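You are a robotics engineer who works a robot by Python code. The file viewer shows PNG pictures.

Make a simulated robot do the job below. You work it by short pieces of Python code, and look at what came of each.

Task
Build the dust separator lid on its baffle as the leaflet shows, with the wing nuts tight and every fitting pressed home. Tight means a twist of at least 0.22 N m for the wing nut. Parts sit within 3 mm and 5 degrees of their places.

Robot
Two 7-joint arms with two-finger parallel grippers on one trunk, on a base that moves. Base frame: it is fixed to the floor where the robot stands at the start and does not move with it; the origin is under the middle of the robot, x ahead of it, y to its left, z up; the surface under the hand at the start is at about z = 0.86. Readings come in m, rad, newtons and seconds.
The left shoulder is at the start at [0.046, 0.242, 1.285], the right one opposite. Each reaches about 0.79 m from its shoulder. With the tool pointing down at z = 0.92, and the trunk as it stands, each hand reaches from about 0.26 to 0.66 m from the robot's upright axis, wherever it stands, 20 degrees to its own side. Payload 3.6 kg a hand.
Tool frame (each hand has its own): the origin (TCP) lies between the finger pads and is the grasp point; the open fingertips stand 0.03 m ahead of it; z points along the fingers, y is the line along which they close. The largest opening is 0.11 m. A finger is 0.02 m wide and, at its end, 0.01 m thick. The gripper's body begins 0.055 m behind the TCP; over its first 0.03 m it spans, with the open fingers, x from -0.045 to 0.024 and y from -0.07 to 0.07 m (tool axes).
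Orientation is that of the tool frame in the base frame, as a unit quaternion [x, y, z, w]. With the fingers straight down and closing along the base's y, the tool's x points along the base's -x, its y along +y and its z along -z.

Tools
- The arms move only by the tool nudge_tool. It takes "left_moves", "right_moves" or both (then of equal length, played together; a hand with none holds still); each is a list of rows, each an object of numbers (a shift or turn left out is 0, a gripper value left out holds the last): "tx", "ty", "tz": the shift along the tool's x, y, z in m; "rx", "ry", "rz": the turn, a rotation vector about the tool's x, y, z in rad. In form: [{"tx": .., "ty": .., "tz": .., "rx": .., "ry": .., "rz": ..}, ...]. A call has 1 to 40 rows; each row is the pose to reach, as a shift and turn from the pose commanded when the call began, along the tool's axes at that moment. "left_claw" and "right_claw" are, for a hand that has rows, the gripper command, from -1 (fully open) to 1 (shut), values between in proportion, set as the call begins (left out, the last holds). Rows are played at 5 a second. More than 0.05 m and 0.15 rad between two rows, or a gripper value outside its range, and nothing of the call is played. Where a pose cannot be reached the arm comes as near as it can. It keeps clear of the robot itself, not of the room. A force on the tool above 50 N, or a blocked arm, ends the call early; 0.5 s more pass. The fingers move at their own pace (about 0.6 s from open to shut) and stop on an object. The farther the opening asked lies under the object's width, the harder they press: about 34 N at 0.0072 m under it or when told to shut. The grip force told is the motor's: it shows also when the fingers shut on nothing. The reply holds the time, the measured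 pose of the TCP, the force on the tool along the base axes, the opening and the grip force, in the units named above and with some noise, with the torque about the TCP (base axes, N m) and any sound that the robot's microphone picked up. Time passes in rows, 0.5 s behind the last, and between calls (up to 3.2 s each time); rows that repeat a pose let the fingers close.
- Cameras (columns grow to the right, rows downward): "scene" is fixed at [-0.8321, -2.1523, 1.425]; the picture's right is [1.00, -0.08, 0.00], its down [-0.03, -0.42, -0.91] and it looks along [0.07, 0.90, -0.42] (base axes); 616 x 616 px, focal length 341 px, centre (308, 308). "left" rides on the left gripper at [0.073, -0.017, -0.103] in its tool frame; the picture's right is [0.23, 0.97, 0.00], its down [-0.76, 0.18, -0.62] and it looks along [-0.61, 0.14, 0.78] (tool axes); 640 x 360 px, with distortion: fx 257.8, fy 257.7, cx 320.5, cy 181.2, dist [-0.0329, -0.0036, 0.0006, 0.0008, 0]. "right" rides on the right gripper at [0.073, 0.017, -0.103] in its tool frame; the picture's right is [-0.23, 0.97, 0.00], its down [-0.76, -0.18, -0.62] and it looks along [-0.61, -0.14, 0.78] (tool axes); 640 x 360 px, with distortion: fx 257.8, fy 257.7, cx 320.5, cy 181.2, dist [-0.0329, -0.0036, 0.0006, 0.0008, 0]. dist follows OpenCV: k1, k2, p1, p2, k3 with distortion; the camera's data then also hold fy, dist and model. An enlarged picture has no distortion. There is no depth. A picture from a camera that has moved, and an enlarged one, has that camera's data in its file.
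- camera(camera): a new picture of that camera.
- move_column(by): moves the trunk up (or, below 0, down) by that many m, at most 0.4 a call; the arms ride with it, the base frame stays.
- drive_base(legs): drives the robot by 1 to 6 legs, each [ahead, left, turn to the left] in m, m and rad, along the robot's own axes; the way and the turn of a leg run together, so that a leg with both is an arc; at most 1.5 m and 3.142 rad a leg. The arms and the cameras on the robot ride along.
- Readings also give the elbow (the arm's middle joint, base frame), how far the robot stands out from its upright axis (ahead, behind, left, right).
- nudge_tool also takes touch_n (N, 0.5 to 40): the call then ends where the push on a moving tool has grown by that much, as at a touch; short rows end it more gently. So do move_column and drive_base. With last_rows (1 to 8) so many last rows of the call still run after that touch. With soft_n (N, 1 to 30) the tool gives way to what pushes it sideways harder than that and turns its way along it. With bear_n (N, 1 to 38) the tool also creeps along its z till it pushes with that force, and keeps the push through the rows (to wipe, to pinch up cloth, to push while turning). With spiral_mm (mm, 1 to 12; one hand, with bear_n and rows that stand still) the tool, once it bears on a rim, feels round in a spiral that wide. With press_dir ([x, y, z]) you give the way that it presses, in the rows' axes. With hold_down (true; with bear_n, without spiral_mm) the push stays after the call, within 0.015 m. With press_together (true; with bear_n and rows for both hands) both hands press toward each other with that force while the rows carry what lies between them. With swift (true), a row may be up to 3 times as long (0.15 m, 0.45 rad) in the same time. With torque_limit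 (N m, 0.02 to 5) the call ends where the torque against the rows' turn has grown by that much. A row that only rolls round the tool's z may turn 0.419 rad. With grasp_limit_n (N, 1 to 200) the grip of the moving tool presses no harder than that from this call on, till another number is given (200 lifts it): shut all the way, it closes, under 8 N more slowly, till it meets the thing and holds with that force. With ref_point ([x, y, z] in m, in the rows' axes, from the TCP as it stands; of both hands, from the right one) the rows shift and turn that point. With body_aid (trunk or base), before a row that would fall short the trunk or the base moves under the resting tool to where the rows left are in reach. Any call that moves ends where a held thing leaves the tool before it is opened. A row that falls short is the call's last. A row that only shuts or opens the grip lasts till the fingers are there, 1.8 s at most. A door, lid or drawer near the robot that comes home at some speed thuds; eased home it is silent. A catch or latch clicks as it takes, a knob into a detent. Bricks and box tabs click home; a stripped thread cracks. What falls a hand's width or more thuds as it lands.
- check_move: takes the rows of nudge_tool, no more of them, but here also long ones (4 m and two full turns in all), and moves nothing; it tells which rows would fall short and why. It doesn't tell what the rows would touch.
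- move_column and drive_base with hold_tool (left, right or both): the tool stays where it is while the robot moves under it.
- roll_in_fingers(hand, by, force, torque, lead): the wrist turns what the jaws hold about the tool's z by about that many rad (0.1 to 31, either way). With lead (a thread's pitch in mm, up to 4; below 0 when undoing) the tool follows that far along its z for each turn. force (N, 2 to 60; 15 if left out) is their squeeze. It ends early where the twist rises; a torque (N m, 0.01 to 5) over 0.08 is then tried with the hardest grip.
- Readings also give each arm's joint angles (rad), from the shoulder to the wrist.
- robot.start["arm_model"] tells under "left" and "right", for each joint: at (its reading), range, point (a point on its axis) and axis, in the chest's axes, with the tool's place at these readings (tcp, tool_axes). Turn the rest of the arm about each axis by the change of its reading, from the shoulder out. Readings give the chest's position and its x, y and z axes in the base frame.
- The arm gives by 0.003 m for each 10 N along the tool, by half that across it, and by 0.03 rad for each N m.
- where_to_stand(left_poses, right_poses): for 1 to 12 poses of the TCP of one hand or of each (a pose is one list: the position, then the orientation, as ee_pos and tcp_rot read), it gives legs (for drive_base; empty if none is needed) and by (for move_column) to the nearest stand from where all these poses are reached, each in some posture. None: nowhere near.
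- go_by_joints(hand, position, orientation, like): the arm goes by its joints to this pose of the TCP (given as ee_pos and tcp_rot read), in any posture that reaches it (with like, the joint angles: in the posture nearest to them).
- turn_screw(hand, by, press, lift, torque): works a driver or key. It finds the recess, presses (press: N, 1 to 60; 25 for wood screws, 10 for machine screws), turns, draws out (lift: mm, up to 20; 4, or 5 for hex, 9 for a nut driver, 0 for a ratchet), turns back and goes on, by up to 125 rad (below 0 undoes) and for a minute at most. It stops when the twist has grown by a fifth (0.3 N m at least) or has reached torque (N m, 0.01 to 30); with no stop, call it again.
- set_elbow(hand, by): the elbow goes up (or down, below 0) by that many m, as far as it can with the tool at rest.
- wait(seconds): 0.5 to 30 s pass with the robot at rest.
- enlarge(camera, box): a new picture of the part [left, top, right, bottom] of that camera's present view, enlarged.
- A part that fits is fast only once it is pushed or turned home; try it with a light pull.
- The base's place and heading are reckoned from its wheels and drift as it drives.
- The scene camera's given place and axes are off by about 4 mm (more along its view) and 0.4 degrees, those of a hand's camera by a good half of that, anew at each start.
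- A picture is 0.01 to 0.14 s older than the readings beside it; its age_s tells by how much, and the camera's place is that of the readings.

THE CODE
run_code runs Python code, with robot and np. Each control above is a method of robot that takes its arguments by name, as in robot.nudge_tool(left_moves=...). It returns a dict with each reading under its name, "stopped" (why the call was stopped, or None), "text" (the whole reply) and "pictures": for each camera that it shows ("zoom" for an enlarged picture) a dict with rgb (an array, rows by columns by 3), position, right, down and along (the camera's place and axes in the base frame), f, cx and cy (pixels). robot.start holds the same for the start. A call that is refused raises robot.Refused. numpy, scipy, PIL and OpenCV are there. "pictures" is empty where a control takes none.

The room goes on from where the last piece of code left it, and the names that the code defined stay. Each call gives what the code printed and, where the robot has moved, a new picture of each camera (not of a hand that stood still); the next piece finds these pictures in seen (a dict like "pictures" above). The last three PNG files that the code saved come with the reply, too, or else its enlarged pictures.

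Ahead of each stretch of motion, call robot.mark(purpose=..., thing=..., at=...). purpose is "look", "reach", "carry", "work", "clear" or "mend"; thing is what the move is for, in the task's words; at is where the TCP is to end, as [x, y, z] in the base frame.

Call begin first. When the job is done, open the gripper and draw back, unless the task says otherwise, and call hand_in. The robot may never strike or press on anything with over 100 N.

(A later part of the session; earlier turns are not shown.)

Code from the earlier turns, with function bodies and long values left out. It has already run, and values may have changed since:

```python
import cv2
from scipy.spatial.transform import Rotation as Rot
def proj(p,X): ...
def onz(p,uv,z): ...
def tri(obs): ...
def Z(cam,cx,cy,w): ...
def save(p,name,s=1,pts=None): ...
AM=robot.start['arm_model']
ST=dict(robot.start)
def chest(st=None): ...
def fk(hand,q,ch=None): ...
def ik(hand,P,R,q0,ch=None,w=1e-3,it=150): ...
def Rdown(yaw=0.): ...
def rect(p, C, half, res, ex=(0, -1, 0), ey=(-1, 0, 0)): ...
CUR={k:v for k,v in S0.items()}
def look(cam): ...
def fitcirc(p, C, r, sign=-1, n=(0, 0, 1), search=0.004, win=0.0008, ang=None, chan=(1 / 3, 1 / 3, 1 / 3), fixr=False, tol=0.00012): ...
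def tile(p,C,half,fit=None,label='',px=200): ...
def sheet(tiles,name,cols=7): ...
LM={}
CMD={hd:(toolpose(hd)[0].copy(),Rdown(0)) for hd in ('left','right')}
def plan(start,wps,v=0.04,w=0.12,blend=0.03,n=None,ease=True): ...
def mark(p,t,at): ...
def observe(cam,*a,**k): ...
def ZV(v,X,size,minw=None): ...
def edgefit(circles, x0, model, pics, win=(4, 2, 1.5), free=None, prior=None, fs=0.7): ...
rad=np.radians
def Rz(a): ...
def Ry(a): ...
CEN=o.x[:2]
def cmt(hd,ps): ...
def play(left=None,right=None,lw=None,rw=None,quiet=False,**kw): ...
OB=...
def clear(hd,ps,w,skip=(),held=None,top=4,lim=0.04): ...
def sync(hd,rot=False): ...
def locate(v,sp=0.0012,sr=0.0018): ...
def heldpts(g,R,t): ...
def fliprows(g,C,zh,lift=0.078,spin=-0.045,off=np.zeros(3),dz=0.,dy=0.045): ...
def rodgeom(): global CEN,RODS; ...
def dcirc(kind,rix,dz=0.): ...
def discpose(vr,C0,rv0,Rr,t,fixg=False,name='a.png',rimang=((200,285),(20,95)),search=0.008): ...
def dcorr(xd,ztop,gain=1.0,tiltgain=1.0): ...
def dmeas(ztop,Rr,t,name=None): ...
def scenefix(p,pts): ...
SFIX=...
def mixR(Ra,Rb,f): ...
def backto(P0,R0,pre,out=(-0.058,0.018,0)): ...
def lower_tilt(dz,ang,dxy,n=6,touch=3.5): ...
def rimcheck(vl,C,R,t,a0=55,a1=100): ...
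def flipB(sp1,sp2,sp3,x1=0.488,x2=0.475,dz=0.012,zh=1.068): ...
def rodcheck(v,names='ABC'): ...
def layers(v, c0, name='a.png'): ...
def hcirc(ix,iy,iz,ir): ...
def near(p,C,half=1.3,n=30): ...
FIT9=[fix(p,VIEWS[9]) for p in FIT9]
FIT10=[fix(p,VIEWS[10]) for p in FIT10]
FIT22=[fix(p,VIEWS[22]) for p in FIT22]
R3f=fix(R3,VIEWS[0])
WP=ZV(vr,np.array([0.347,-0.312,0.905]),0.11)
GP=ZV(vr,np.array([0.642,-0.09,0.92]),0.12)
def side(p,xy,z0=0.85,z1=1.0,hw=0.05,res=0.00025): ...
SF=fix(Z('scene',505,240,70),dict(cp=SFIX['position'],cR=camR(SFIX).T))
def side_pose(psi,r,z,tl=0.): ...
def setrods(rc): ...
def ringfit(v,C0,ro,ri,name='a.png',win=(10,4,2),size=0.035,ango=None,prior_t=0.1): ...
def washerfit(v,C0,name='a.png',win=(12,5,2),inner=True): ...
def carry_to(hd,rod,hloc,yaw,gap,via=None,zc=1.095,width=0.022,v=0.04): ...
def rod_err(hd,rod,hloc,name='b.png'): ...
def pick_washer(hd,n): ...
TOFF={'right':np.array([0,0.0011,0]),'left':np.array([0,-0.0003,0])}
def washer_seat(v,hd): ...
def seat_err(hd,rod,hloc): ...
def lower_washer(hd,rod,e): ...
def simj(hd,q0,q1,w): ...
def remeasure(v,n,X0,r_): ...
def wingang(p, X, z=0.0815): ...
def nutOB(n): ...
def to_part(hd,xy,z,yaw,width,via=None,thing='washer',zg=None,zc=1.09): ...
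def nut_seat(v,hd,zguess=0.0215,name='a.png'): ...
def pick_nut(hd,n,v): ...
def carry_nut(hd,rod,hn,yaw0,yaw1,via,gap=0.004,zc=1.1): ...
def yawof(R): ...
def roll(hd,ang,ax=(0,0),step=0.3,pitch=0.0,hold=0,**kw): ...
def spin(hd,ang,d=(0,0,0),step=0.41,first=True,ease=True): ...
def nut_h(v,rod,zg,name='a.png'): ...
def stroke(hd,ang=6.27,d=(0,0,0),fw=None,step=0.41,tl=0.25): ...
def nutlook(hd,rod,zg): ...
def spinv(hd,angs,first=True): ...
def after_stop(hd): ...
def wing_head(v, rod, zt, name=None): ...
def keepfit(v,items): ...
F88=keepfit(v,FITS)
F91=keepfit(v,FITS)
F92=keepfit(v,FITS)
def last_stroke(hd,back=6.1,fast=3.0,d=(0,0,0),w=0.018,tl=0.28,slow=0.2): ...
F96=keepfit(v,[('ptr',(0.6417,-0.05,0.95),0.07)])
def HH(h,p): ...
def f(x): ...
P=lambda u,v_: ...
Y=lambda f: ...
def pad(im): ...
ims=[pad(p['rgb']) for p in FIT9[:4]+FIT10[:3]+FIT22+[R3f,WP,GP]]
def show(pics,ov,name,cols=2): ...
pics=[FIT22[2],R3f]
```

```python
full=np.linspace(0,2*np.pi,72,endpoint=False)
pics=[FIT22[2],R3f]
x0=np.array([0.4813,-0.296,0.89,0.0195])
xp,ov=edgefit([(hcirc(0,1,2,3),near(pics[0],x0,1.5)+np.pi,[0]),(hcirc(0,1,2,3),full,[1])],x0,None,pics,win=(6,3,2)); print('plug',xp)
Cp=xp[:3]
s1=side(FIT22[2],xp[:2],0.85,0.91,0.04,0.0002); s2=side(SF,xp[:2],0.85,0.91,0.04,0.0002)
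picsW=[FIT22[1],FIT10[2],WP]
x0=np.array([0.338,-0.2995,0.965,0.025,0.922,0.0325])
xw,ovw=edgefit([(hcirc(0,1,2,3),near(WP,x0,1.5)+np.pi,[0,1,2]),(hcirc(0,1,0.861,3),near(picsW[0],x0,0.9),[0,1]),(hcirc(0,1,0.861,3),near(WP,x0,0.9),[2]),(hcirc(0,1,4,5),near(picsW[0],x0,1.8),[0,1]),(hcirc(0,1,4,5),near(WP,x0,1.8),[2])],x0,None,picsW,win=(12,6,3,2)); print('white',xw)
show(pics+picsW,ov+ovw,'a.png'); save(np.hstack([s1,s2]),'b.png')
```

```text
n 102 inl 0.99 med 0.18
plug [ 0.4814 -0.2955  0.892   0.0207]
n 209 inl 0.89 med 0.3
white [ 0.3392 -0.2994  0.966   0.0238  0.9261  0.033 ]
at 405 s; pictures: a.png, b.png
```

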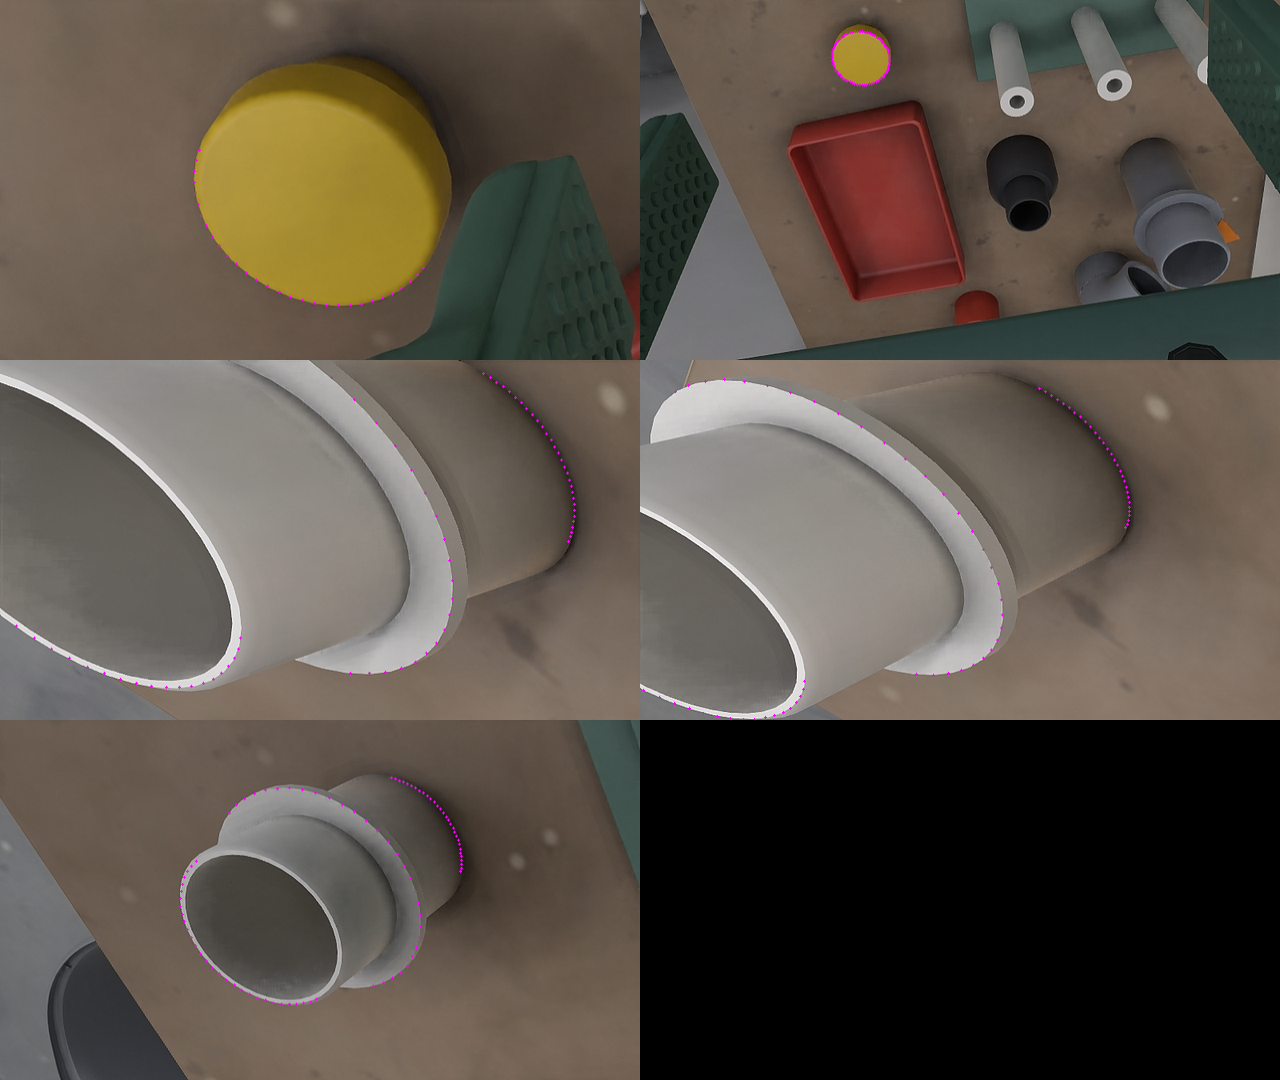

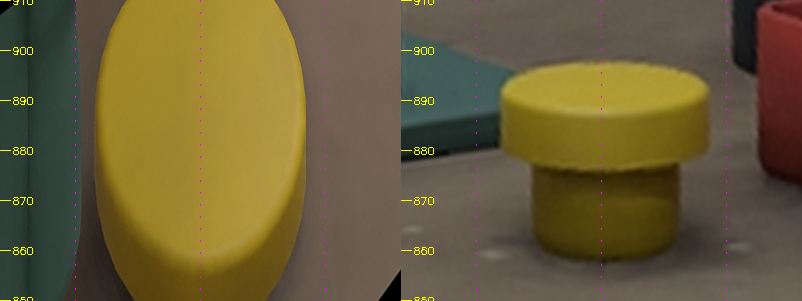

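```python
pics=[F88['grey'],F91['grey'],F92['grey'],FIT9[0],GP,FIT22[0]]
x0=np.array([0.6417,-0.0893,0.991,0.0228,0.951,0.033,0.024])
cs=[]
for k,p in enumerate(pics):
    cs+=[(hcirc(0,1,2,3),near(p,x0,1.4),[k]),(hcirc(0,1,4,5),near(p,x0,0.8),[k])]
    if k!=5: cs+=[(hcirc(0,1,0.861,6),near(p,x0,0.6,15),[k])]
xg,ov=edgefit(cs,x0,None,pics,win=(4,3,2)); print('grey',xg)
show(pics,ov,'a.png')
tiles=[np.ascontiguousarray(rect(p,np.r_[xg[:2]+[0,0.02],0.955],0.045,0.0002)) for p in (F96['ptr'],FIT9[0],F91['grey'],GP)]
sheet(tiles,'b.png',2)
save(np.hstack([side(SF,xg[:2],0.85,1.0,0.05),side(SF,(0.62,-0.198),0.85,1.0,0.05)]),'c.png')
```

```text
n 403 inl 0.83 med 0.34
grey [ 0.6417 -0.0892  0.9911  0.0225  0.9511  0.033   0.0237]
at 405 s; pictures: a.png, b.png, c.png
```

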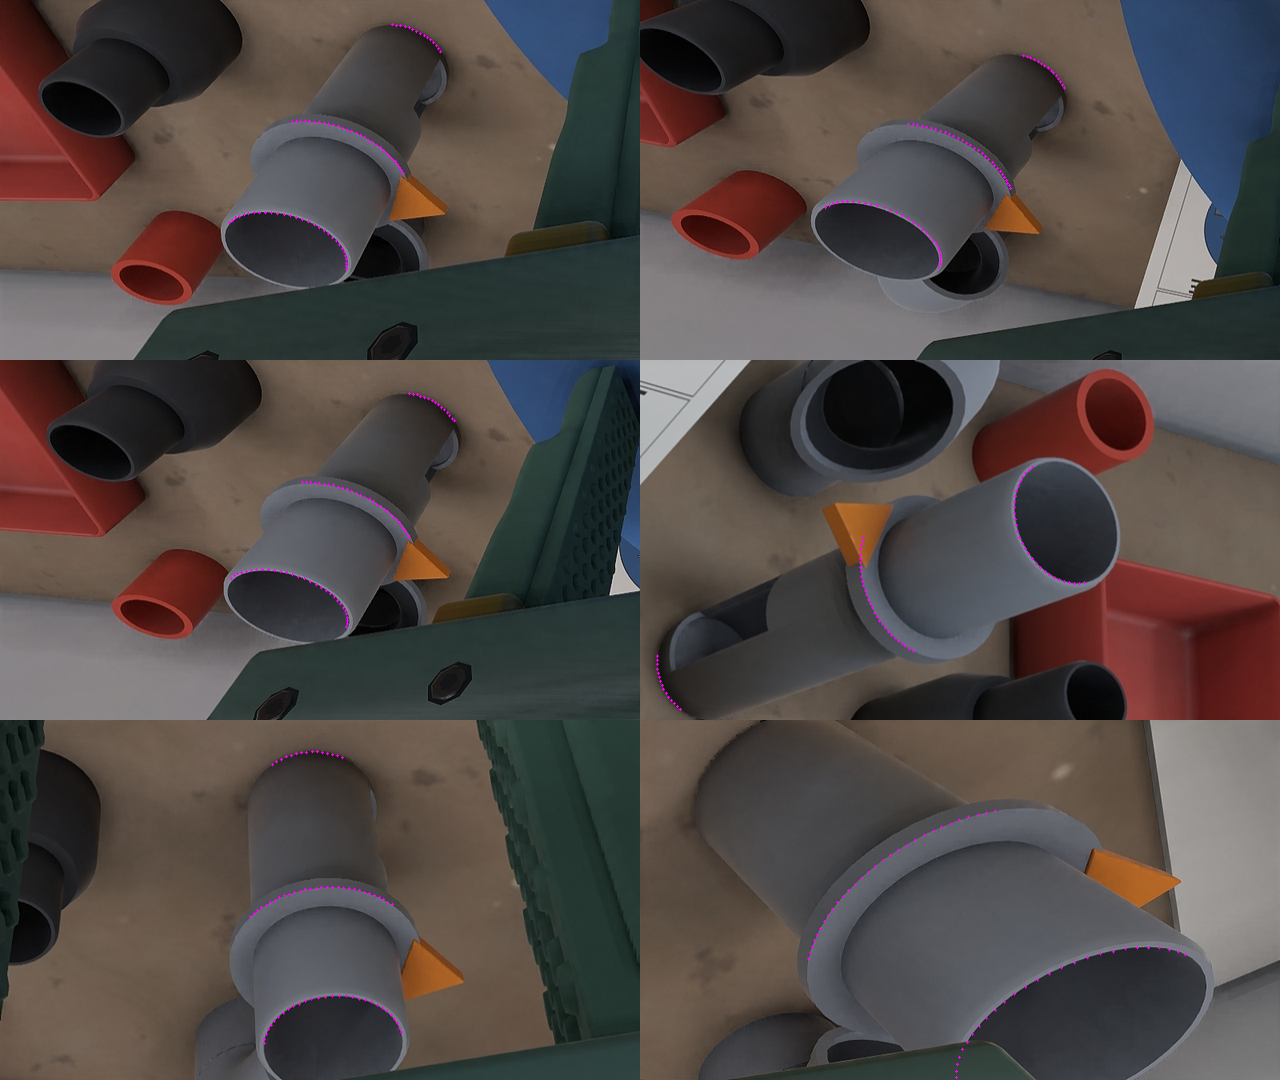

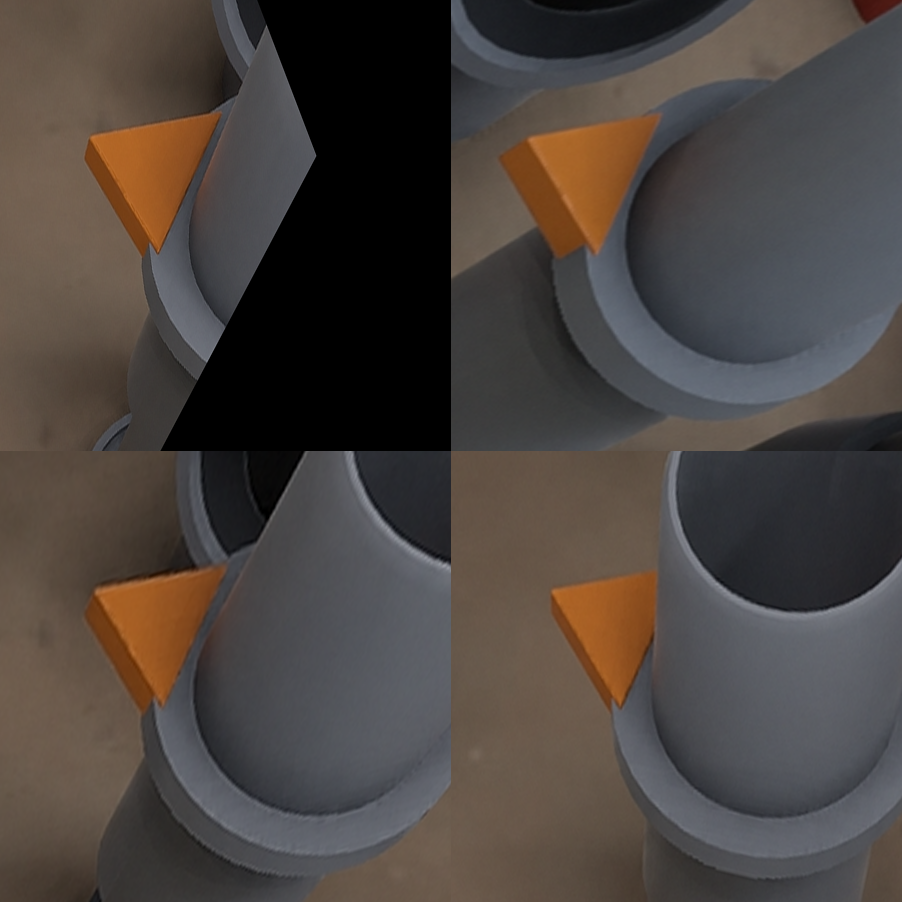

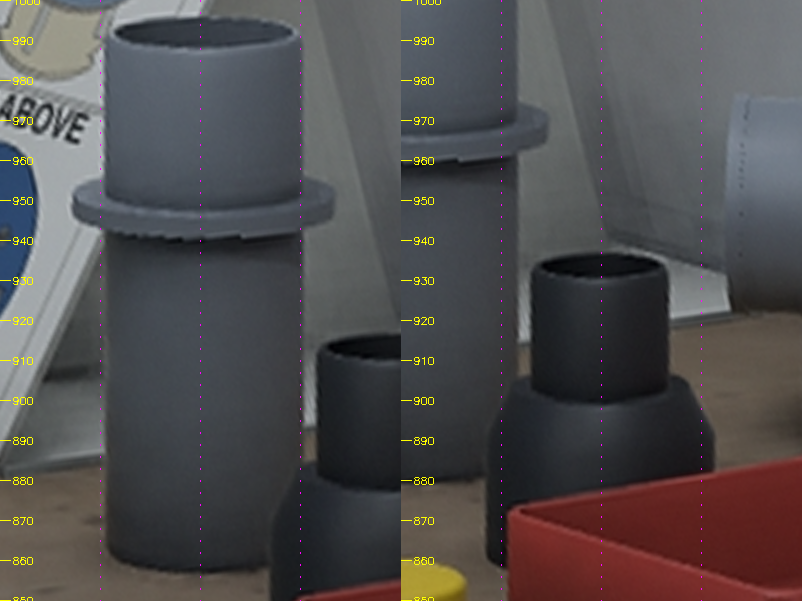

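```python
PTR0=rad(65.3)
pics=[F88['black'],F91['black'],F92['black'],R3f,FIT10[0]]
for z in (0.93,0.935): print(onz(F88['black'],(278,231),z),onz(R3f,(388,215),z))
X,_=tri([(F88['black'],(278,231)),(R3f,(388,215))]); print(X,_)
x0=np.r_[X,0.016,0.0285]
cs=[]
for k,p in enumerate(pics):
    if k<4: cs+=[(hcirc(0,1,2,3),near(p,x0,1.3)+np.pi,[k])]
    cs+=[(hcirc(0,1,0.861,4),near(p,x0,1.0,25),[k])]
xb,ov=edgefit(cs,x0,None,pics,win=(8,4,2)); print('black',xb)
pc=[F88['cuff'],F91['cuff'],F92['cuff'],FIT9[0]]
X,_=tri([(F88['cuff'],(304,210)),(FIT9[0],(475,54)),(F91['cuff'],(135,204))]); print(X,_)
x0=np.r_[X,0.0215,0.017]; cs=[]
for k,p in enumerate(pc):
    cs+=[(hcirc(0,1,2,3),full,[k]),(hcirc(0,1,2,4),full,[k])]
xc,ov2=edgefit(cs,x0,None,pc,win=(8,4,2)); print('cuff',xc)
ov2=[np.vstack([o,proj(p,np.r_[xc[:2],0.861]+xc[3]*np.c_[np.cos(full),np.sin(full),0*full])]) for o,p in zip(ov2,pc)]
show(pics[:4],ov[:4],'a.png'); show(pc,ov2,'b.png')
look('scene'); S2={**Z('scene',*proj({**CUR['scene'],**SFIX},np.array([0.72,-0.17,0.91]))[0],45),**SFIX}
save(np.hstack([side(S2,(0.765,-0.137),0.85,1.0,0.075),side(S2,xc[:2],0.85,1.0,0.04)]),'c.png')
```

```text
[ 0.6208 -0.2002  0.93  ] [ 0.6213 -0.1985  0.93  ]
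[ 0.6168 -0.1945  0.935 ] [ 0.6172 -0.1985  0.935 ]
[ 0.6197 -0.1985  0.9316] [0.0002 0.0002]
n 216 inl 0.92 med 0.37
black [ 0.6194 -0.1976  0.9325  0.0151  0.0292]
[ 0.7848 -0.2696  0.8991] [0.001  0.0002 0.0009]
n 467 inl 0.92 med 0.45
cuff [ 0.7811 -0.264   0.9028  0.0223  0.0177]
at 405 s; pictures: a.png, b.png, c.png
```

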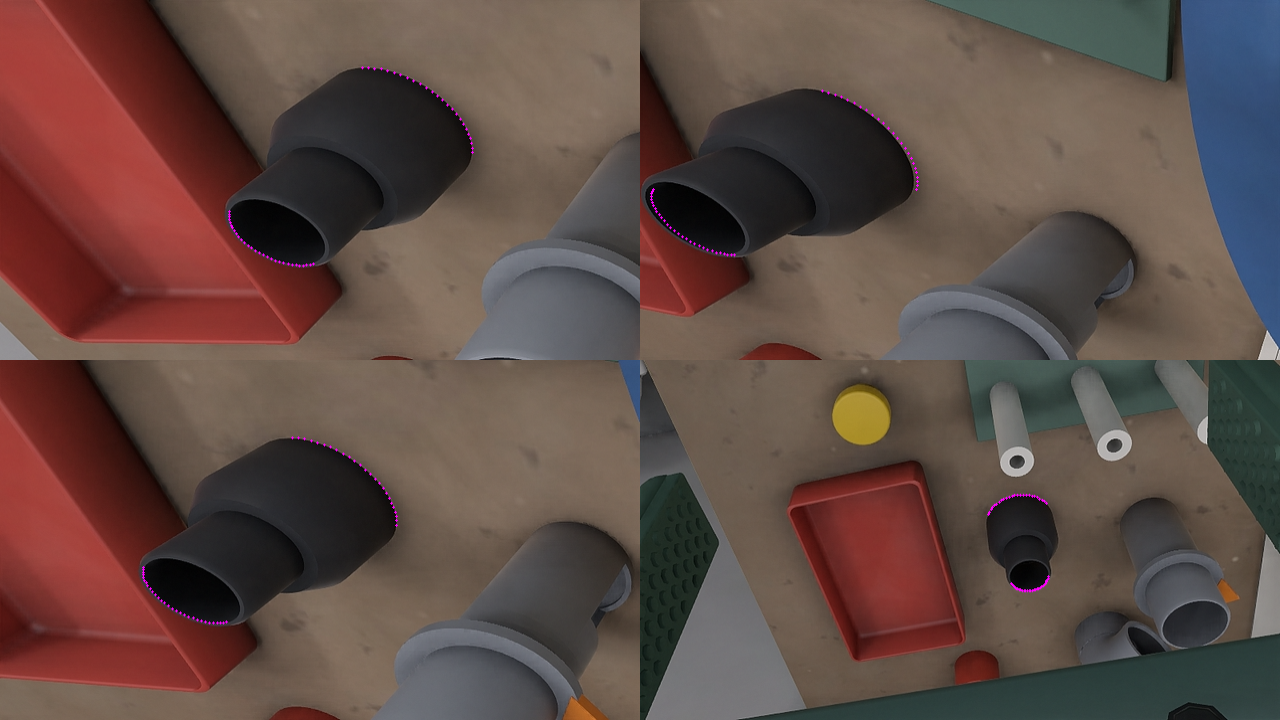

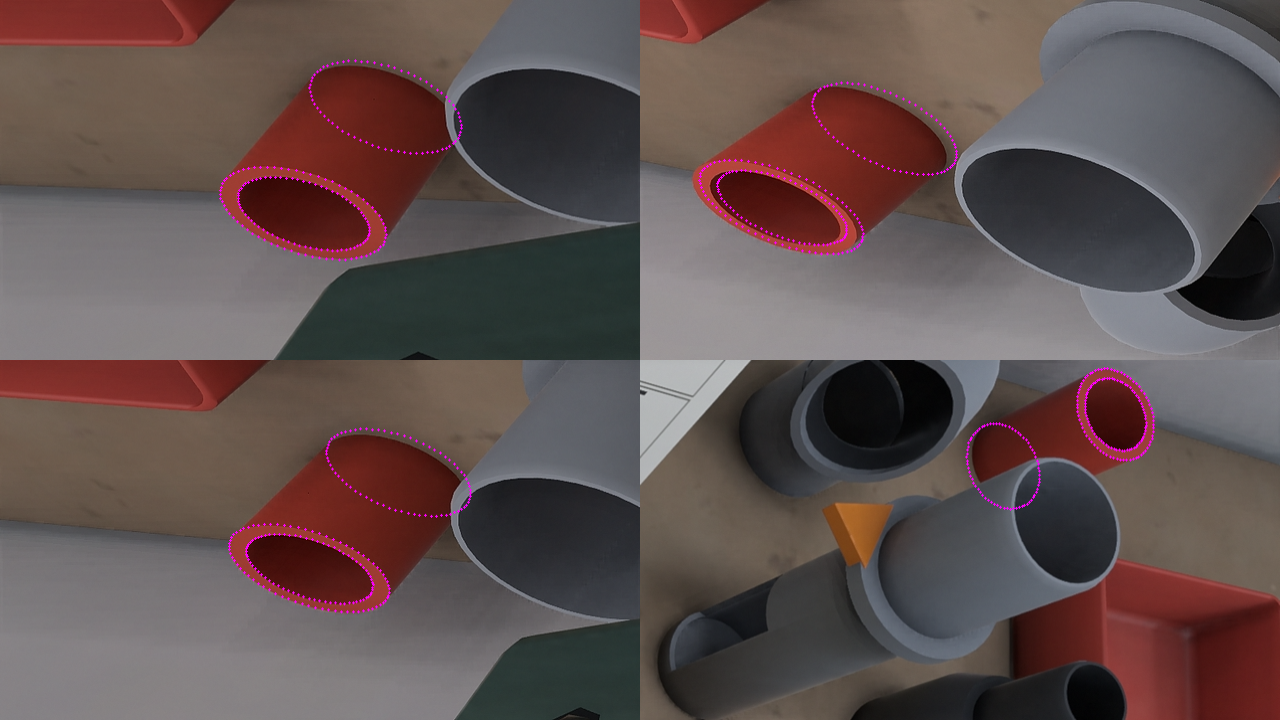

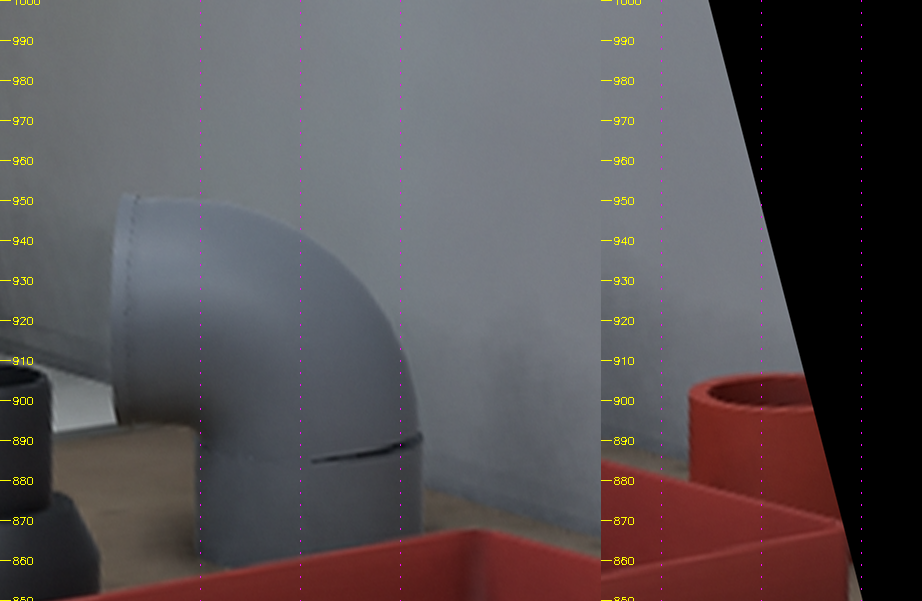

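```python
def Q(P,R): return [float(x) for x in np.r_[P,Rot.from_matrix(R).as_quat()]]
def Rt(head,tilt,flip=False):
    # fingers point down and toward heading `head`; closing axis level; camera on the upper side unless flip
    R=Rz(head)@Ry(-tilt)@Rdown(0 if flip else np.pi); return R
print(Rt(0,0.5).round(2))
def wts(ps,hd='right'):
    r=robot.where_to_stand(**{hd+'_poses':[Q(*p) for p in ps]}); return r['text'][:200].replace('\n',' ')
Hp,Hc,Hi=[LM[k]['X'][:2] for k in ('Hp','Hc','Hi')]
print('plug',wts([(np.r_[Cp[:2],0.912],Rdown(-0.5)),(np.r_[Hp,1.043],Rdown(0.3)),(np.r_[Hp,1.09],Rdown(0.3))]))
print('white',wts([(np.r_[xw[:2],0.956],Rdown(-0.5)),(np.r_[Hc,1.046],Rdown(0.3)),(np.r_[Hc,1.14],Rdown(0.3))]))
print('grey',wts([(np.r_[xg[:2],0.981],Rdown(-1.9)),(np.r_[Hi,1.046],Rdown(0.)),(np.r_[Hi,1.16],Rdown(0.))]))
print('black',wts([(np.r_[xb[:2],0.934],Rdown(0)),(np.r_[Hc,1.10],Rdown(0.)),(np.r_[Hc,1.15],Rdown(0.))]))
for t in (0,0.3,0.5,0.7):
    print('elbow',t,wts([(np.array([0.762,-0.135,0.91]),Rt(rad(-40),t,True))]))
for t in (0,0.3,0.5,0.7,0.9):
    print('cuff',t,wts([(np.array([0.783,-0.266,0.90]),Rt(0,t))]),wts([(np.array([0.783,-0.266,0.90]),Rt(0,t,True))]))
```

```text
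[[ 0.88 -0.    0.48]
 [-0.   -1.    0.  ]
 [ 0.48 -0.   -0.88]]
plug legs: [[0.0, 0.15, 0.0]] by: -0.1
white legs: [[0.0, 0.075, 0.0], [0.0, 0.0, 0.262]] by: 0.0
grey legs: [[0.0, 0.0, 0.524]] by: -0.1
black legs: [[0.0, 0.0, 0.524]] by: 0.0
elbow 0 legs: [[0.0, 0.0, 0.524]] by: -0.3
elbow 0.3 legs: [[0.0, 0.0, 0.524]] by: -0.3
elbow 0.5 legs: [[0.0, 0.0, 0.524]] by: -0.2
elbow 0.7 legs: [[0.0, 0.0, 0.262]] by: -0.3
cuff 0 legs: [[0.0, -0.075, 0.0], [0.0, 0.0, 0.524]] by: -0.3 legs: [[0.0, -0.075, 0.0], [0.0, 0.0, 0.524]] by: -0.3
cuff 0.3 legs: [[0.0, -0.075, 0.0], [0.0, 0.0, 0.524]] by: -0.3 legs: [[0.0, -0.075, 0.0], [0.0, 0.0, 0.524]] by: -0.3
cuff 0.5 legs: [[0.0, 0.0, 0.524]] by: -0.3 legs: [[0.0, 0.0, 0.524]] by: -0.3
cuff 0.7 legs: [[0.0, 0.0, 0.262]] by: -0.3 legs: [[0.0, 0.0, 0.262]] by: -0.3
cuff 0.9 legs: [] by: -0.3 legs: [] by: -0.3
at 405 s; pictures: scene
```

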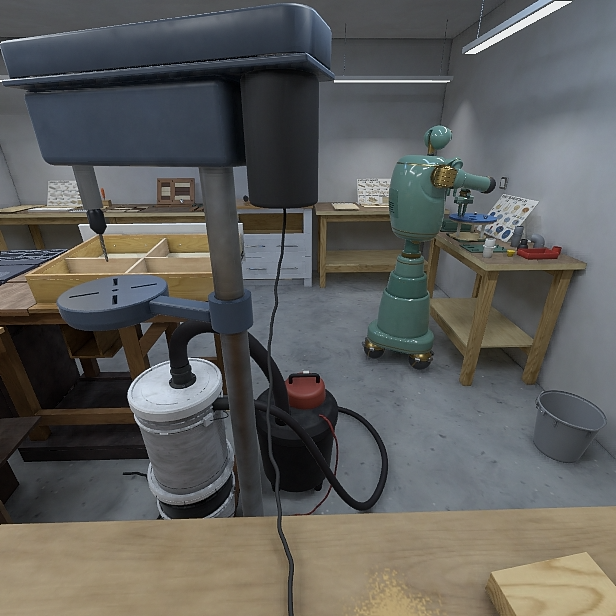

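```python
pb={**Z('scene',445,315,200),**SFIX}; save(pb,'a.png',1.6)
top=np.ascontiguousarray(rect(pb,(0.2,0,0.0),(0.7,0.6),0.0015))
for x in np.arange(-0.3,0.8,0.1):
    v_=int((0.8-x)/0.0015); cv2.line(top,(0,v_),(15,v_),(255,255,0),1); cv2.putText(top,'%.1f'%x,(17,v_+4),0,0.4,(255,255,0))
for y in np.arange(-0.6,0.7,0.1):
    u_=int((0.7-y)/0.0015); cv2.line(top,(u_,0),(u_,15),(255,255,0),1); cv2.putText(top,'%.1f'%y,(u_-12,28),0,0.4,(255,255,0))
save(top,'b.png')
```

```text
at 405 s; pictures: a.png, b.png
```

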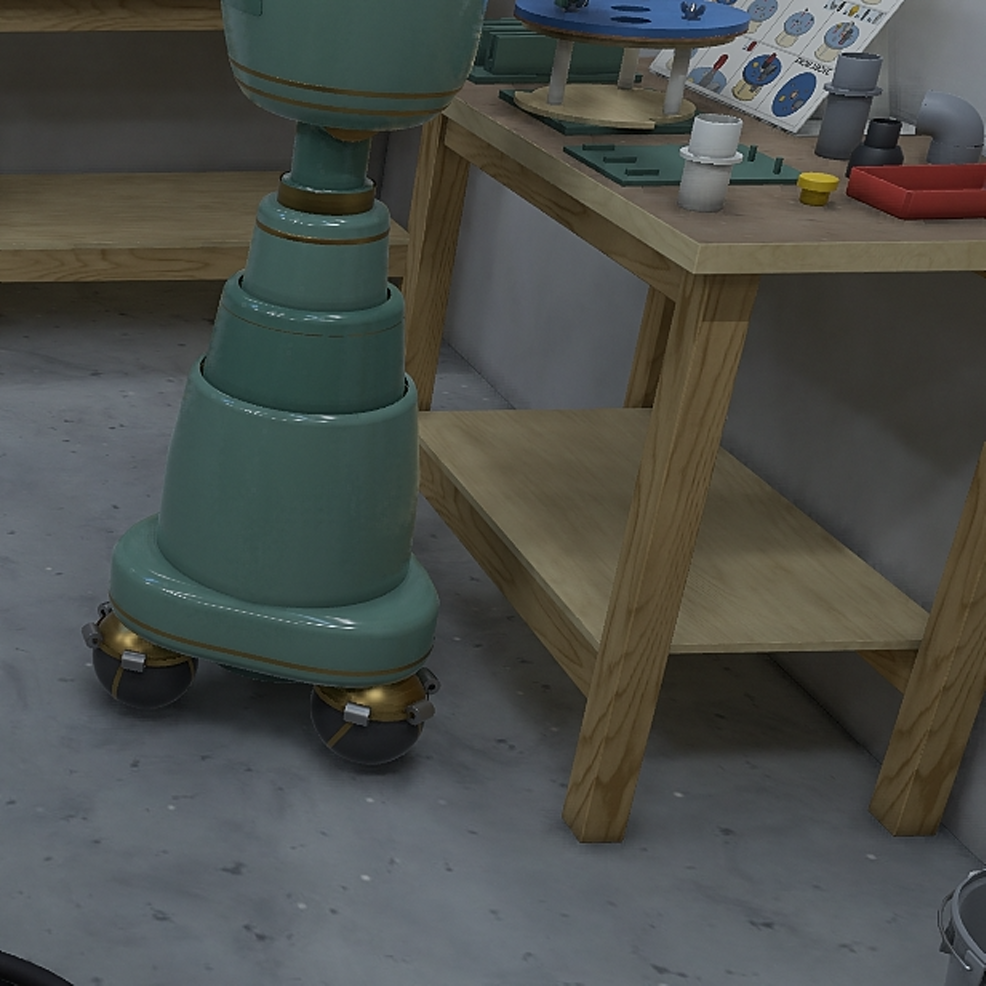

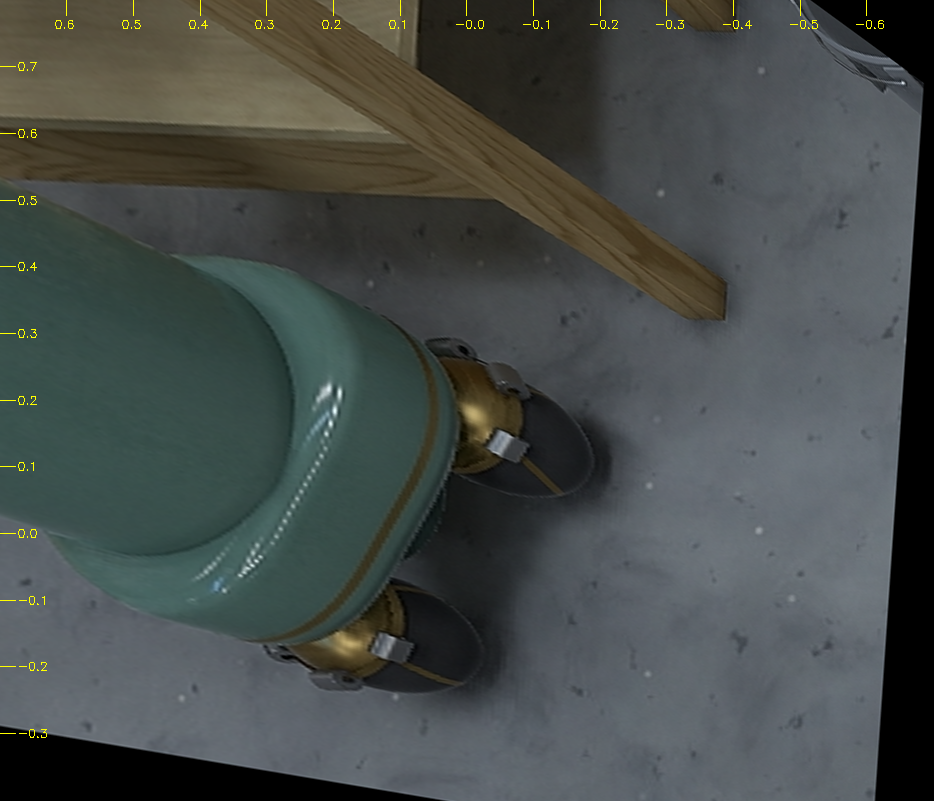

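```python
def emu(ps,b):
    Rb=Rz(-b[2]); return [(Rb@(np.array(P)-[b[0],b[1],0]),Rb@R) for P,R in ps]
def okb(ps,b):
    r=robot.where_to_stand(right_poses=[Q(*p) for p in emu(ps,b)]); t=r['text']
    return ('legs: []' in t) and ('by: 0.0' in t)
G={'plug':[(np.r_[Cp[:2],0.912],Rdown(-0.5)),(np.r_[Hp,1.043],Rdown(0.3)),(np.r_[Hp,1.10],Rdown(0.3))],
 'white':[(np.r_[Hc,1.046],Rdown(0.3)),(np.r_[Hc,1.15],Rdown(0.3))],
 'grey':[(np.r_[xg[:2],0.981],Rdown(-1.9)),(np.r_[Hi,1.046],Rdown(0.)),(np.r_[Hi,1.17],Rdown(0.))],
 'black':[(np.r_[xb[:2],0.92],Rdown(0)),(np.r_[Hc,1.16],Rdown(0.))]}
import time; t0=time.time()
for b in [(0,0,0.524),(0.02,0,0.524),(0.02,0,0.65),(0.02,0,0.785),(0.02,-0.05,0.785),(0.02,0,0.9),(0.02,-0.05,0.9),(0.02,-0.1,0.9),(0.02,-0.1,1.05)]:
    s=''.join(k[0] if okb(ps,b) else '-' for k,ps in G.items())
    el=[t for t in (0,0.15,0.3,0.45) if okb([(np.array([0.762,-0.135,0.908]),Rt(rad(-40),t,True))],b)]
    cu=[t for t in (0,0.15,0.3,0.45,0.6) if okb([(np.array([0.783,-0.266,0.897]),Rt(-0.15,t,True))],b)]
    print(b,s,el,cu,round(time.time()-t0))
```

```text
(0, 0, 0.524) -w-- [] [] 8
(0.02, 0, 0.524) pwgb [] [] 15
(0.02, 0, 0.65) pwgb [] [] 21
(0.02, 0, 0.785) pwgb [] [] 26
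(0.02, -0.05, 0.785) pwgb [] [] 32
(0.02, 0, 0.9) pwgb [] [] 37
(0.02, -0.05, 0.9) pwgb [] [] 42
(0.02, -0.1, 0.9) pwgb [] [] 47
(0.02, -0.1, 1.05) pwgb [] [] 54
at 405 s; pictures: scene
```

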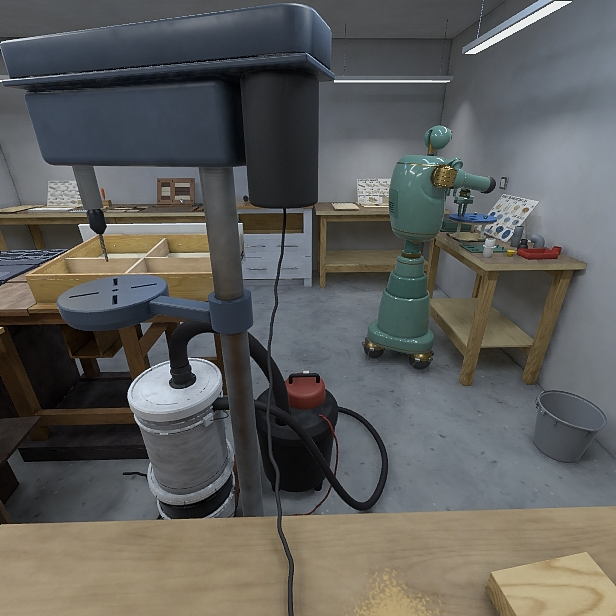

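```python
q=np.array(ST['right_joint angles']); p_,R_,pts,axs=fk('right',q)
print(pts.round(3),p_.round(3)); print(np.array(AM['right']['range']).round(2))
print('links',np.linalg.norm(np.diff(np.vstack([pts,p_]),axis=0),axis=1).round(3))
CH0=chest()
def chb(b,dz=0): return (Rz(b[2])@CH0[0]+[b[0],b[1],dz],Rz(b[2])@CH0[1])
qs=np.array([1.3,0.3,-1.6,1.2,-2.2,1.8,-1.0])
def reach(P,R,b,dz=0,q0=qs):
    q,e1,e2=ik('right',np.array(P,float),R,q0,chb(b,dz)); return q,e1,e2
for b in [(0.02,0,0.785),(0.02,-0.05,0.9),(0.02,-0.1,1.05),(0.03,-0.1,1.2)]:
    for dz in (0,-0.1):
        s=''
        for t in (0,0.2,0.4):
            q,e1,e2=reach((0.762,-0.135,0.908),Rt(rad(-40),t,True),b,dz); s+=' el%.1f: %.0f/%.2f'%(t,e1*1000,q[3])
        for t in (0,0.2,0.4,0.6):
            q,e1,e2=reach((0.783,-0.266,0.897),Rt(-0.15,t,True),b,dz); s+=' cu%.1f: %.0f/%.2f'%(t,e1*1000,q[3])
        print(b,dz,s)
for b in [(0.02,-0.05,0.9),(0.02,-0.1,1.05)]:
    for nm,ps in (('el0',[(np.array([0.762,-0.135,0.908]),Rt(rad(-40),0,True))]),('cu0',[(np.array([0.783,-0.266,0.897]),Rt(-0.15,0,True))]),('cu.4',[(np.array([0.783,-0.266,0.897]),Rt(-0.15,0.4,True))])):
        print(b,nm,wts(emu(ps,b)))
```

```text
[[ 0.044 -0.173  1.295]
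 [ 0.044 -0.241  1.295]
 [ 0.134 -0.221  1.279]
 [ 0.339 -0.148  1.242]
 [ 0.367 -0.055  1.237]
 [ 0.367  0.14   1.237]
 [ 0.367  0.141  1.182]] [0.368 0.142 1.047]
[[-1.15  2.97]
 [-0.4   2.57]
 [-2.57  2.57]
 [ 0.03  2.51]
 [-2.86  2.86]
 [-2.86  2.86]
 [-3.    3.  ]]
links [0.068 0.094 0.22  0.097 0.196 0.055 0.135]
(0.02, 0, 0.785) 0  el0.0: 0/0.80 el0.2: 0/1.04 el0.4: 0/1.18 cu0.0: 26/0.84 cu0.2: 3/0.81 cu0.4: 0/1.05 cu0.6: 0/1.21
(0.02, 0, 0.785) -0.1  el0.0: 0/1.05 el0.2: 0/1.24 el0.4: 0/1.39 cu0.0: 22/1.02 cu0.2: 0/1.04 cu0.4: 0/1.28 cu0.6: 0/1.44
(0.02, -0.05, 0.9) 0  el0.0: 0/0.93 el0.2: 0/1.13 el0.4: 0/1.25 cu0.0: 16/0.86 cu0.2: 0/0.96 cu0.4: 0/1.18 cu0.6: 0/1.32
(0.02, -0.05, 0.9) -0.1  el0.0: 0/1.15 el0.2: 0/1.32 el0.4: 0/1.45 cu0.0: 11/1.04 cu0.2: 0/1.19 cu0.4: 0/1.40 cu0.6: 0/1.55
(0.02, -0.1, 1.05) 0  el0.0: 0/1.04 el0.2: 0/1.21 el0.4: 0/1.32 cu0.0: 6/0.88 cu0.2: 0/1.09 cu0.4: 0/1.29 cu0.6: 0/1.42
(0.02, -0.1, 1.05) -0.1  el0.0: 0/1.24 el0.2: 0/1.40 el0.4: 0/1.51 cu0.0: 3/1.08 cu0.2: 0/1.30 cu0.4: 0/1.49 cu0.6: 0/1.63
(0.03, -0.1, 1.2) 0  el0.0: 0/1.19 el0.2: 0/1.35 el0.4: 0/1.46 cu0.0: 9/1.01 cu0.2: 0/1.17 cu0.4: 0/1.35 cu0.6: 0/1.47
(0.03, -0.1, 1.2) -0.1  el0.0: 0/1.37 el0.2: 0/1.52 el0.4: 0/1.64 cu0.0: 4/1.18 cu0.2: 0/1.37 cu0.4: 0/1.55 cu0.6: 0/1.69
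(0.02, -0.05, 0.9) el0 legs: [[0.0, -0.075, 0.0]] by: -0.1
(0.02, -0.05, 0.9) cu0 legs: [[0.0, -0.15, 0.0]] by: 0.0
(0.02, -0.05, 0.9) cu.4 legs: [[0.0, -0.075, 0.0]] by: 0.0
(0.02, -0.1, 1.05) el0 legs: [] by: -0.2
(0.02, -0.1, 1.05) cu0 legs: [[0.0, -0.075, 0.0]] by: -0.1
(0.02, -0.1, 1.05) cu.4 legs: [] by: -0.1
at 405 s; pictures: scene
```

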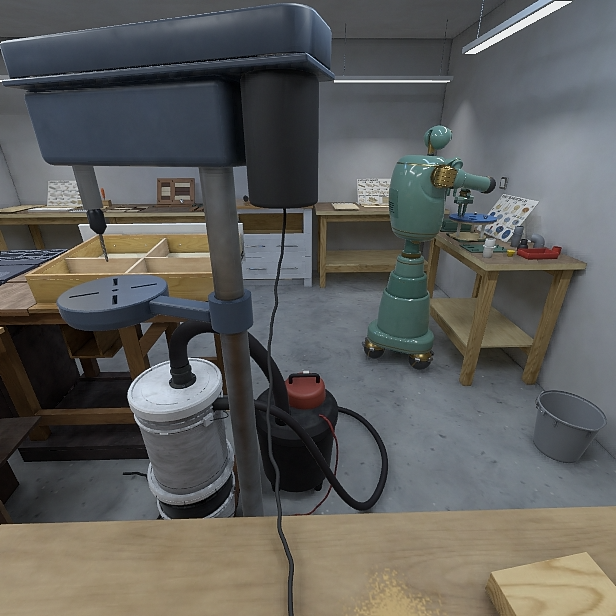

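```python
def emuchk(P,R,b,dz=0):
    (P1,R1),=emu([(np.array(P,float)-[0,0,dz],R)],b); P0,R0=CMD['right']
    ps=[(P0+[0,0,0.06],R0),(np.array([0.42,0,1.1]),Rdown(-3.3)),(np.array([0.42,-0.2,1.1]),Rdown(-2.0)),(np.r_[P1[:2]*0.8,P1[2]+0.12],R1),(P1+[0,0,0.08],R1),(P1,R1)]
    return cmt('right',ps)
for b in [(0.02,-0.05,0.9),(0.02,-0.1,1.05),(0.02,-0.13,1.05)]:
    for dz in (0,-0.08):
        for nm,P,R in (('el0',(0.762,-0.135,0.908),Rt(rad(-40),0,True)),('cu0',(0.783,-0.266,0.897),Rt(-0.15,0,True)),('cu.3',(0.783,-0.266,0.897),Rt(-0.15,0.3,True))):
            print(b,dz,nm,emuchk(P,R,b,dz)[:200])
```

```text
(0.02, -0.05, 0.9) 0 el0 every row is in reach
(0.02, -0.05, 0.9) 0 cu0 right hand would fall short: row 5, 6 (row 5: joint 3, 7 at its end (1 is at the shoulder); short by 0.02 m and 0.0 rad; another posture of the arm reaches the last pose; with body_aid the robot looks
(0.02, -0.05, 0.9) 0 cu.3 every row is in reach
(0.02, -0.05, 0.9) -0.08 el0 every row is in reach
(0.02, -0.05, 0.9) -0.08 cu0 right hand would fall short: row 5, 6 (row 5: joint 7 at its end (1 is at the shoulder); short by 0.038 m and 0.0 rad; another posture of the arm reaches the last pose; with body_aid the robot looks f
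(0.02, -0.05, 0.9) -0.08 cu.3 every row is in reach
(0.02, -0.1, 1.05) 0 el0 every row is in reach
(0.02, -0.1, 1.05) 0 cu0 right hand would fall short: row 6 (row 6: joint 3, 7 at its end (1 is at the shoulder); short by 0.042 m and 0.0 rad; another posture of the arm reaches the last pose; with body_aid the robot looks f
(0.02, -0.1, 1.05) 0 cu.3 every row is in reach
(0.02, -0.1, 1.05) -0.08 el0 every row is in reach
(0.02, -0.1, 1.05) -0.08 cu0 right hand would fall short: row 5 (row 5: joint 7 at its end (1 is at the shoulder); short by 0.006 m and 0.0 rad; another posture of the arm reaches the last pose; with body_aid the robot looks for 
(0.02, -0.1, 1.05) -0.08 cu.3 every row is in reach
(0.02, -0.13, 1.05) 0 el0 every row is in reach
(0.02, -0.13, 1.05) 0 cu0 every row is in reach
(0.02, -0.13, 1.05) 0 cu.3 every row is in reach
(0.02, -0.13, 1.05) -0.08 el0 every row is in reach
(0.02, -0.13, 1.05) -0.08 cu0 every row is in reach
(0.02, -0.13, 1.05) -0.08 cu.3 every row is in reach
at 405 s; pictures: scene
```

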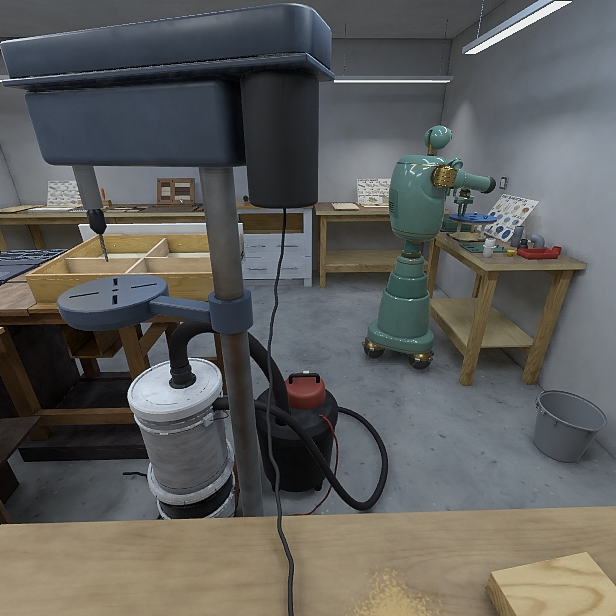

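```python
print(CEN, OB['white'], OB['grey'], OB['black'], OB['tray'], OB['leaflet'], OB['bench'])
def layers2(v,hn_,name='a.png'):
    c=LM[hn_]['X'][:2]; rr=0.0156 if hn_=='Hp' else 0.0256; p=ZV(v,np.r_[c,1.0],0.07); tiles=[]
    for ln,z in (('blue top',1.011),('blue bottom',0.997),('cork bottom',0.994),('ply bottom',0.982)):
        X=np.r_[c,z]; a0=np.arctan2(*(X-v['cp'])[[1,0]])
        f=fitcirc(p,X,rr,0,search=0,win=0.0009,ang=None if ln=='blue top' else a0+np.linspace(-0.95,0.95,50),fixr=True)
        if f: print(hn_,ln,((f['C'][:2]-c)*1000).round(2),round(f['q'],2))
        tiles.append(tile(p,X,0.032,f,hn_+' '+ln,300))
    return tiles
v=locate(observe('right',name=None))
sheet(layers2(v,'Hc')+layers2(v,'Hi'),'a.png',4)
sync('right'); P0,R0=CMD['right']; R=Rdown(yawof(R0)); W=xw[:2]
w=[(P0+[0,0,0.04],R),(np.r_[P0[:2]+[0,-0.04],1.10],R),(np.r_[0.36,-0.2,1.09],R),(np.r_[W,1.05],R),(np.r_[W,0.99],R)]
ps=[(P0,R0)]+plan(CMD['right'],w,blend=0.03,v=0.038)[:-1]+[(np.r_[W,z],R) for z in (0.982,0.972,0.965,0.962,0.962)]
print(len(ps)); clear('right',ps[4:],0.072,lim=0.06,top=8); print(cmt('right',ps))
```

```text
[0.4603 0.155 ] ('c', array([ 0.347, -0.312,  0.905]), array([0., 0., 1.]), 0.032, 0.045) ('c', array([ 0.642, -0.09 ,  0.925]), array([0., 0., 1.]), 0.034, 0.065) ('c', array([ 0.62 , -0.198,  0.895]), array([0., 0., 1.]), 0.03, 0.036) ('b', array([ 0.64 , -0.327,  0.877]), array([[1., 0., 0.],
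       [0., 1., 0.],
       [0., 0., 1.]]), (0.1, 0.06, 0.017)) ('b', array([0.7047, 0.216 , 1.0277]), array([[ 0.2705,  0.0413, -0.9618],
       [-0.0112,  0.9991,  0.0397],
       [ 0.9627,  0.    ,  0.2707]]), (0.17, 0.21, 0.003)) ('b', array([0.55, 0.08, 0.81]), array([[ 0.9991,  0.0413,  0.    ],
       [-0.0413,  0.9991, -0.    ],
       [-0.    ,  0.    ,  1.    ]]), (0.275, 0.53, 0.051))
view 105 right ['B', 'Hc', 'Hi']
Hc blue top [ 0.12 -0.01] 1.0
Hc blue bottom [ 0.28 -0.92] 0.3
Hc cork bottom [0.41 0.17] 0.98
Hc ply bottom [ 0.27 -0.07] 0.98
Hi blue top [-0.13  0.04] 0.61
Hi cork bottom [ 0.16 -0.05] 0.8
Hi ply bottom [-0.04 -0.15] 0.72
22
clearance [('white', 'finger', -4, 14), ('blue', 'finger', 56, 2)]
every row is in reach
at 405 s; pictures: scene, a.png
```

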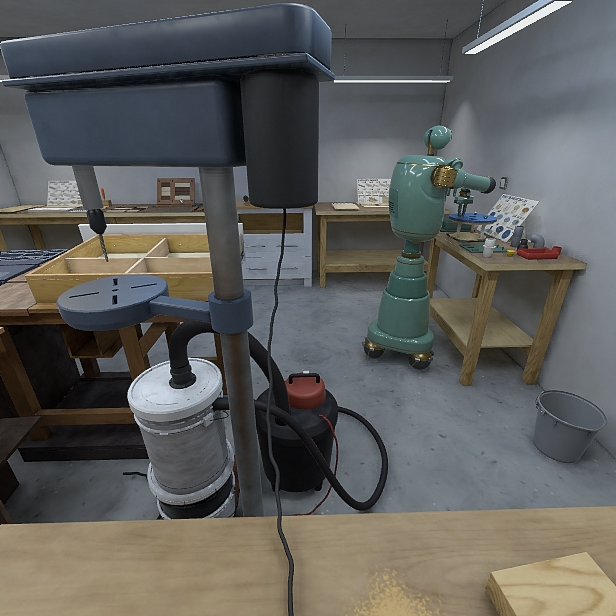

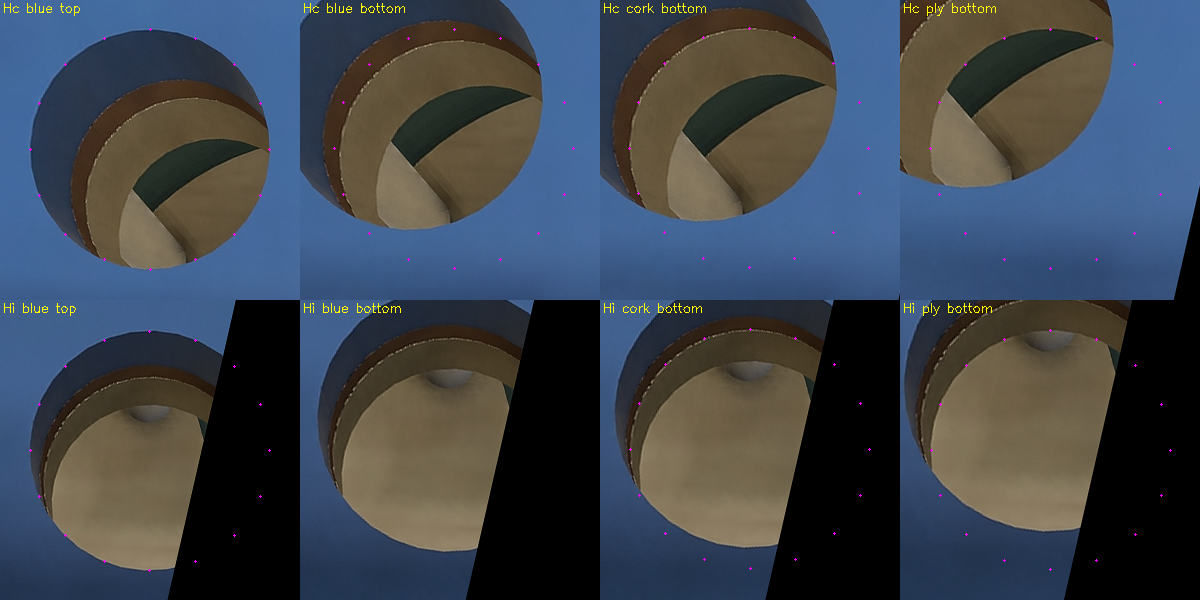

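```python
U=np.array([0,0,1.])
OB['white']=('c',np.r_[W,0.9135],U,0.025,0.0525); OB['whiteF']=('c',np.r_[W,0.9235],U,0.033,0.0025)
OB['plug']=('c',np.r_[Cp[:2],0.877],U,0.021,0.016); OB['cuff']=('c',np.array([0.783,-0.266,0.881]),U,0.0225,0.02)
OB['elbow']=('c',np.array([0.755,-0.13,0.906]),U,0.045,0.046)
for n in 'ABC': OB['nut'+n]=('c',np.r_[LM[n]['X'][:2],1.0225],U,0.019,0.0095)
clear('right',ps[4:],0.072,lim=0.06,top=8)
mark('reach','white pipe',np.r_[W,0.957])
r=play(right=ps,rw=0.072)
v=locate(observe('right',name=None))
p=ZV(v,np.r_[W,0.95],0.11)
Dc=np.c_[np.cos(full),np.sin(full),0*full]
f=fitcirc(p,np.r_[W,0.966],0.0225,0,search=0.004,win=0.0006); print(f['C'],f['r'],f['q'])
print('in tool',((v['tR'].T@(f['C']-v['tP'])-TOFF['right'])*1000).round(2))
save(p,'a.png',1.5,np.vstack([proj(p,f['C']+f['r']*Dc),proj(p,np.r_[f['C'][:2],0.926]+0.033*Dc),proj(p,np.r_[f['C'][:2],0.861]+0.0238*Dc)])-0.5)
```

```text
clearance [('whiteF', 'finger', 7, 16), ('white', 'finger', 11, 13), ('white', 'body', 51, 16), ('blue', 'finger', 56, 2)]
right pos [ 0.3358 -0.3001  0.9586] err mm [-3.4 -0.7 -3.4] mrad [10.8 -1.4 -5.3] | ee-cam [-0.2  0.1 -0.6] | F [0.3, -0.3, 0.9] M [0.0, 0.0, 0.02] w 0.0719 g 0.1 q [ 1.22  1.2  -1.62  2.17 -2.4   1.53  2.15]
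view 106 right ['P8']
[ 0.3385 -0.2998  0.966 ] 0.02279637185933242 0.7777777777777778
in tool [ 0.16 -3.56 -6.94]
at 410 s; pictures: scene, right, a.png
```

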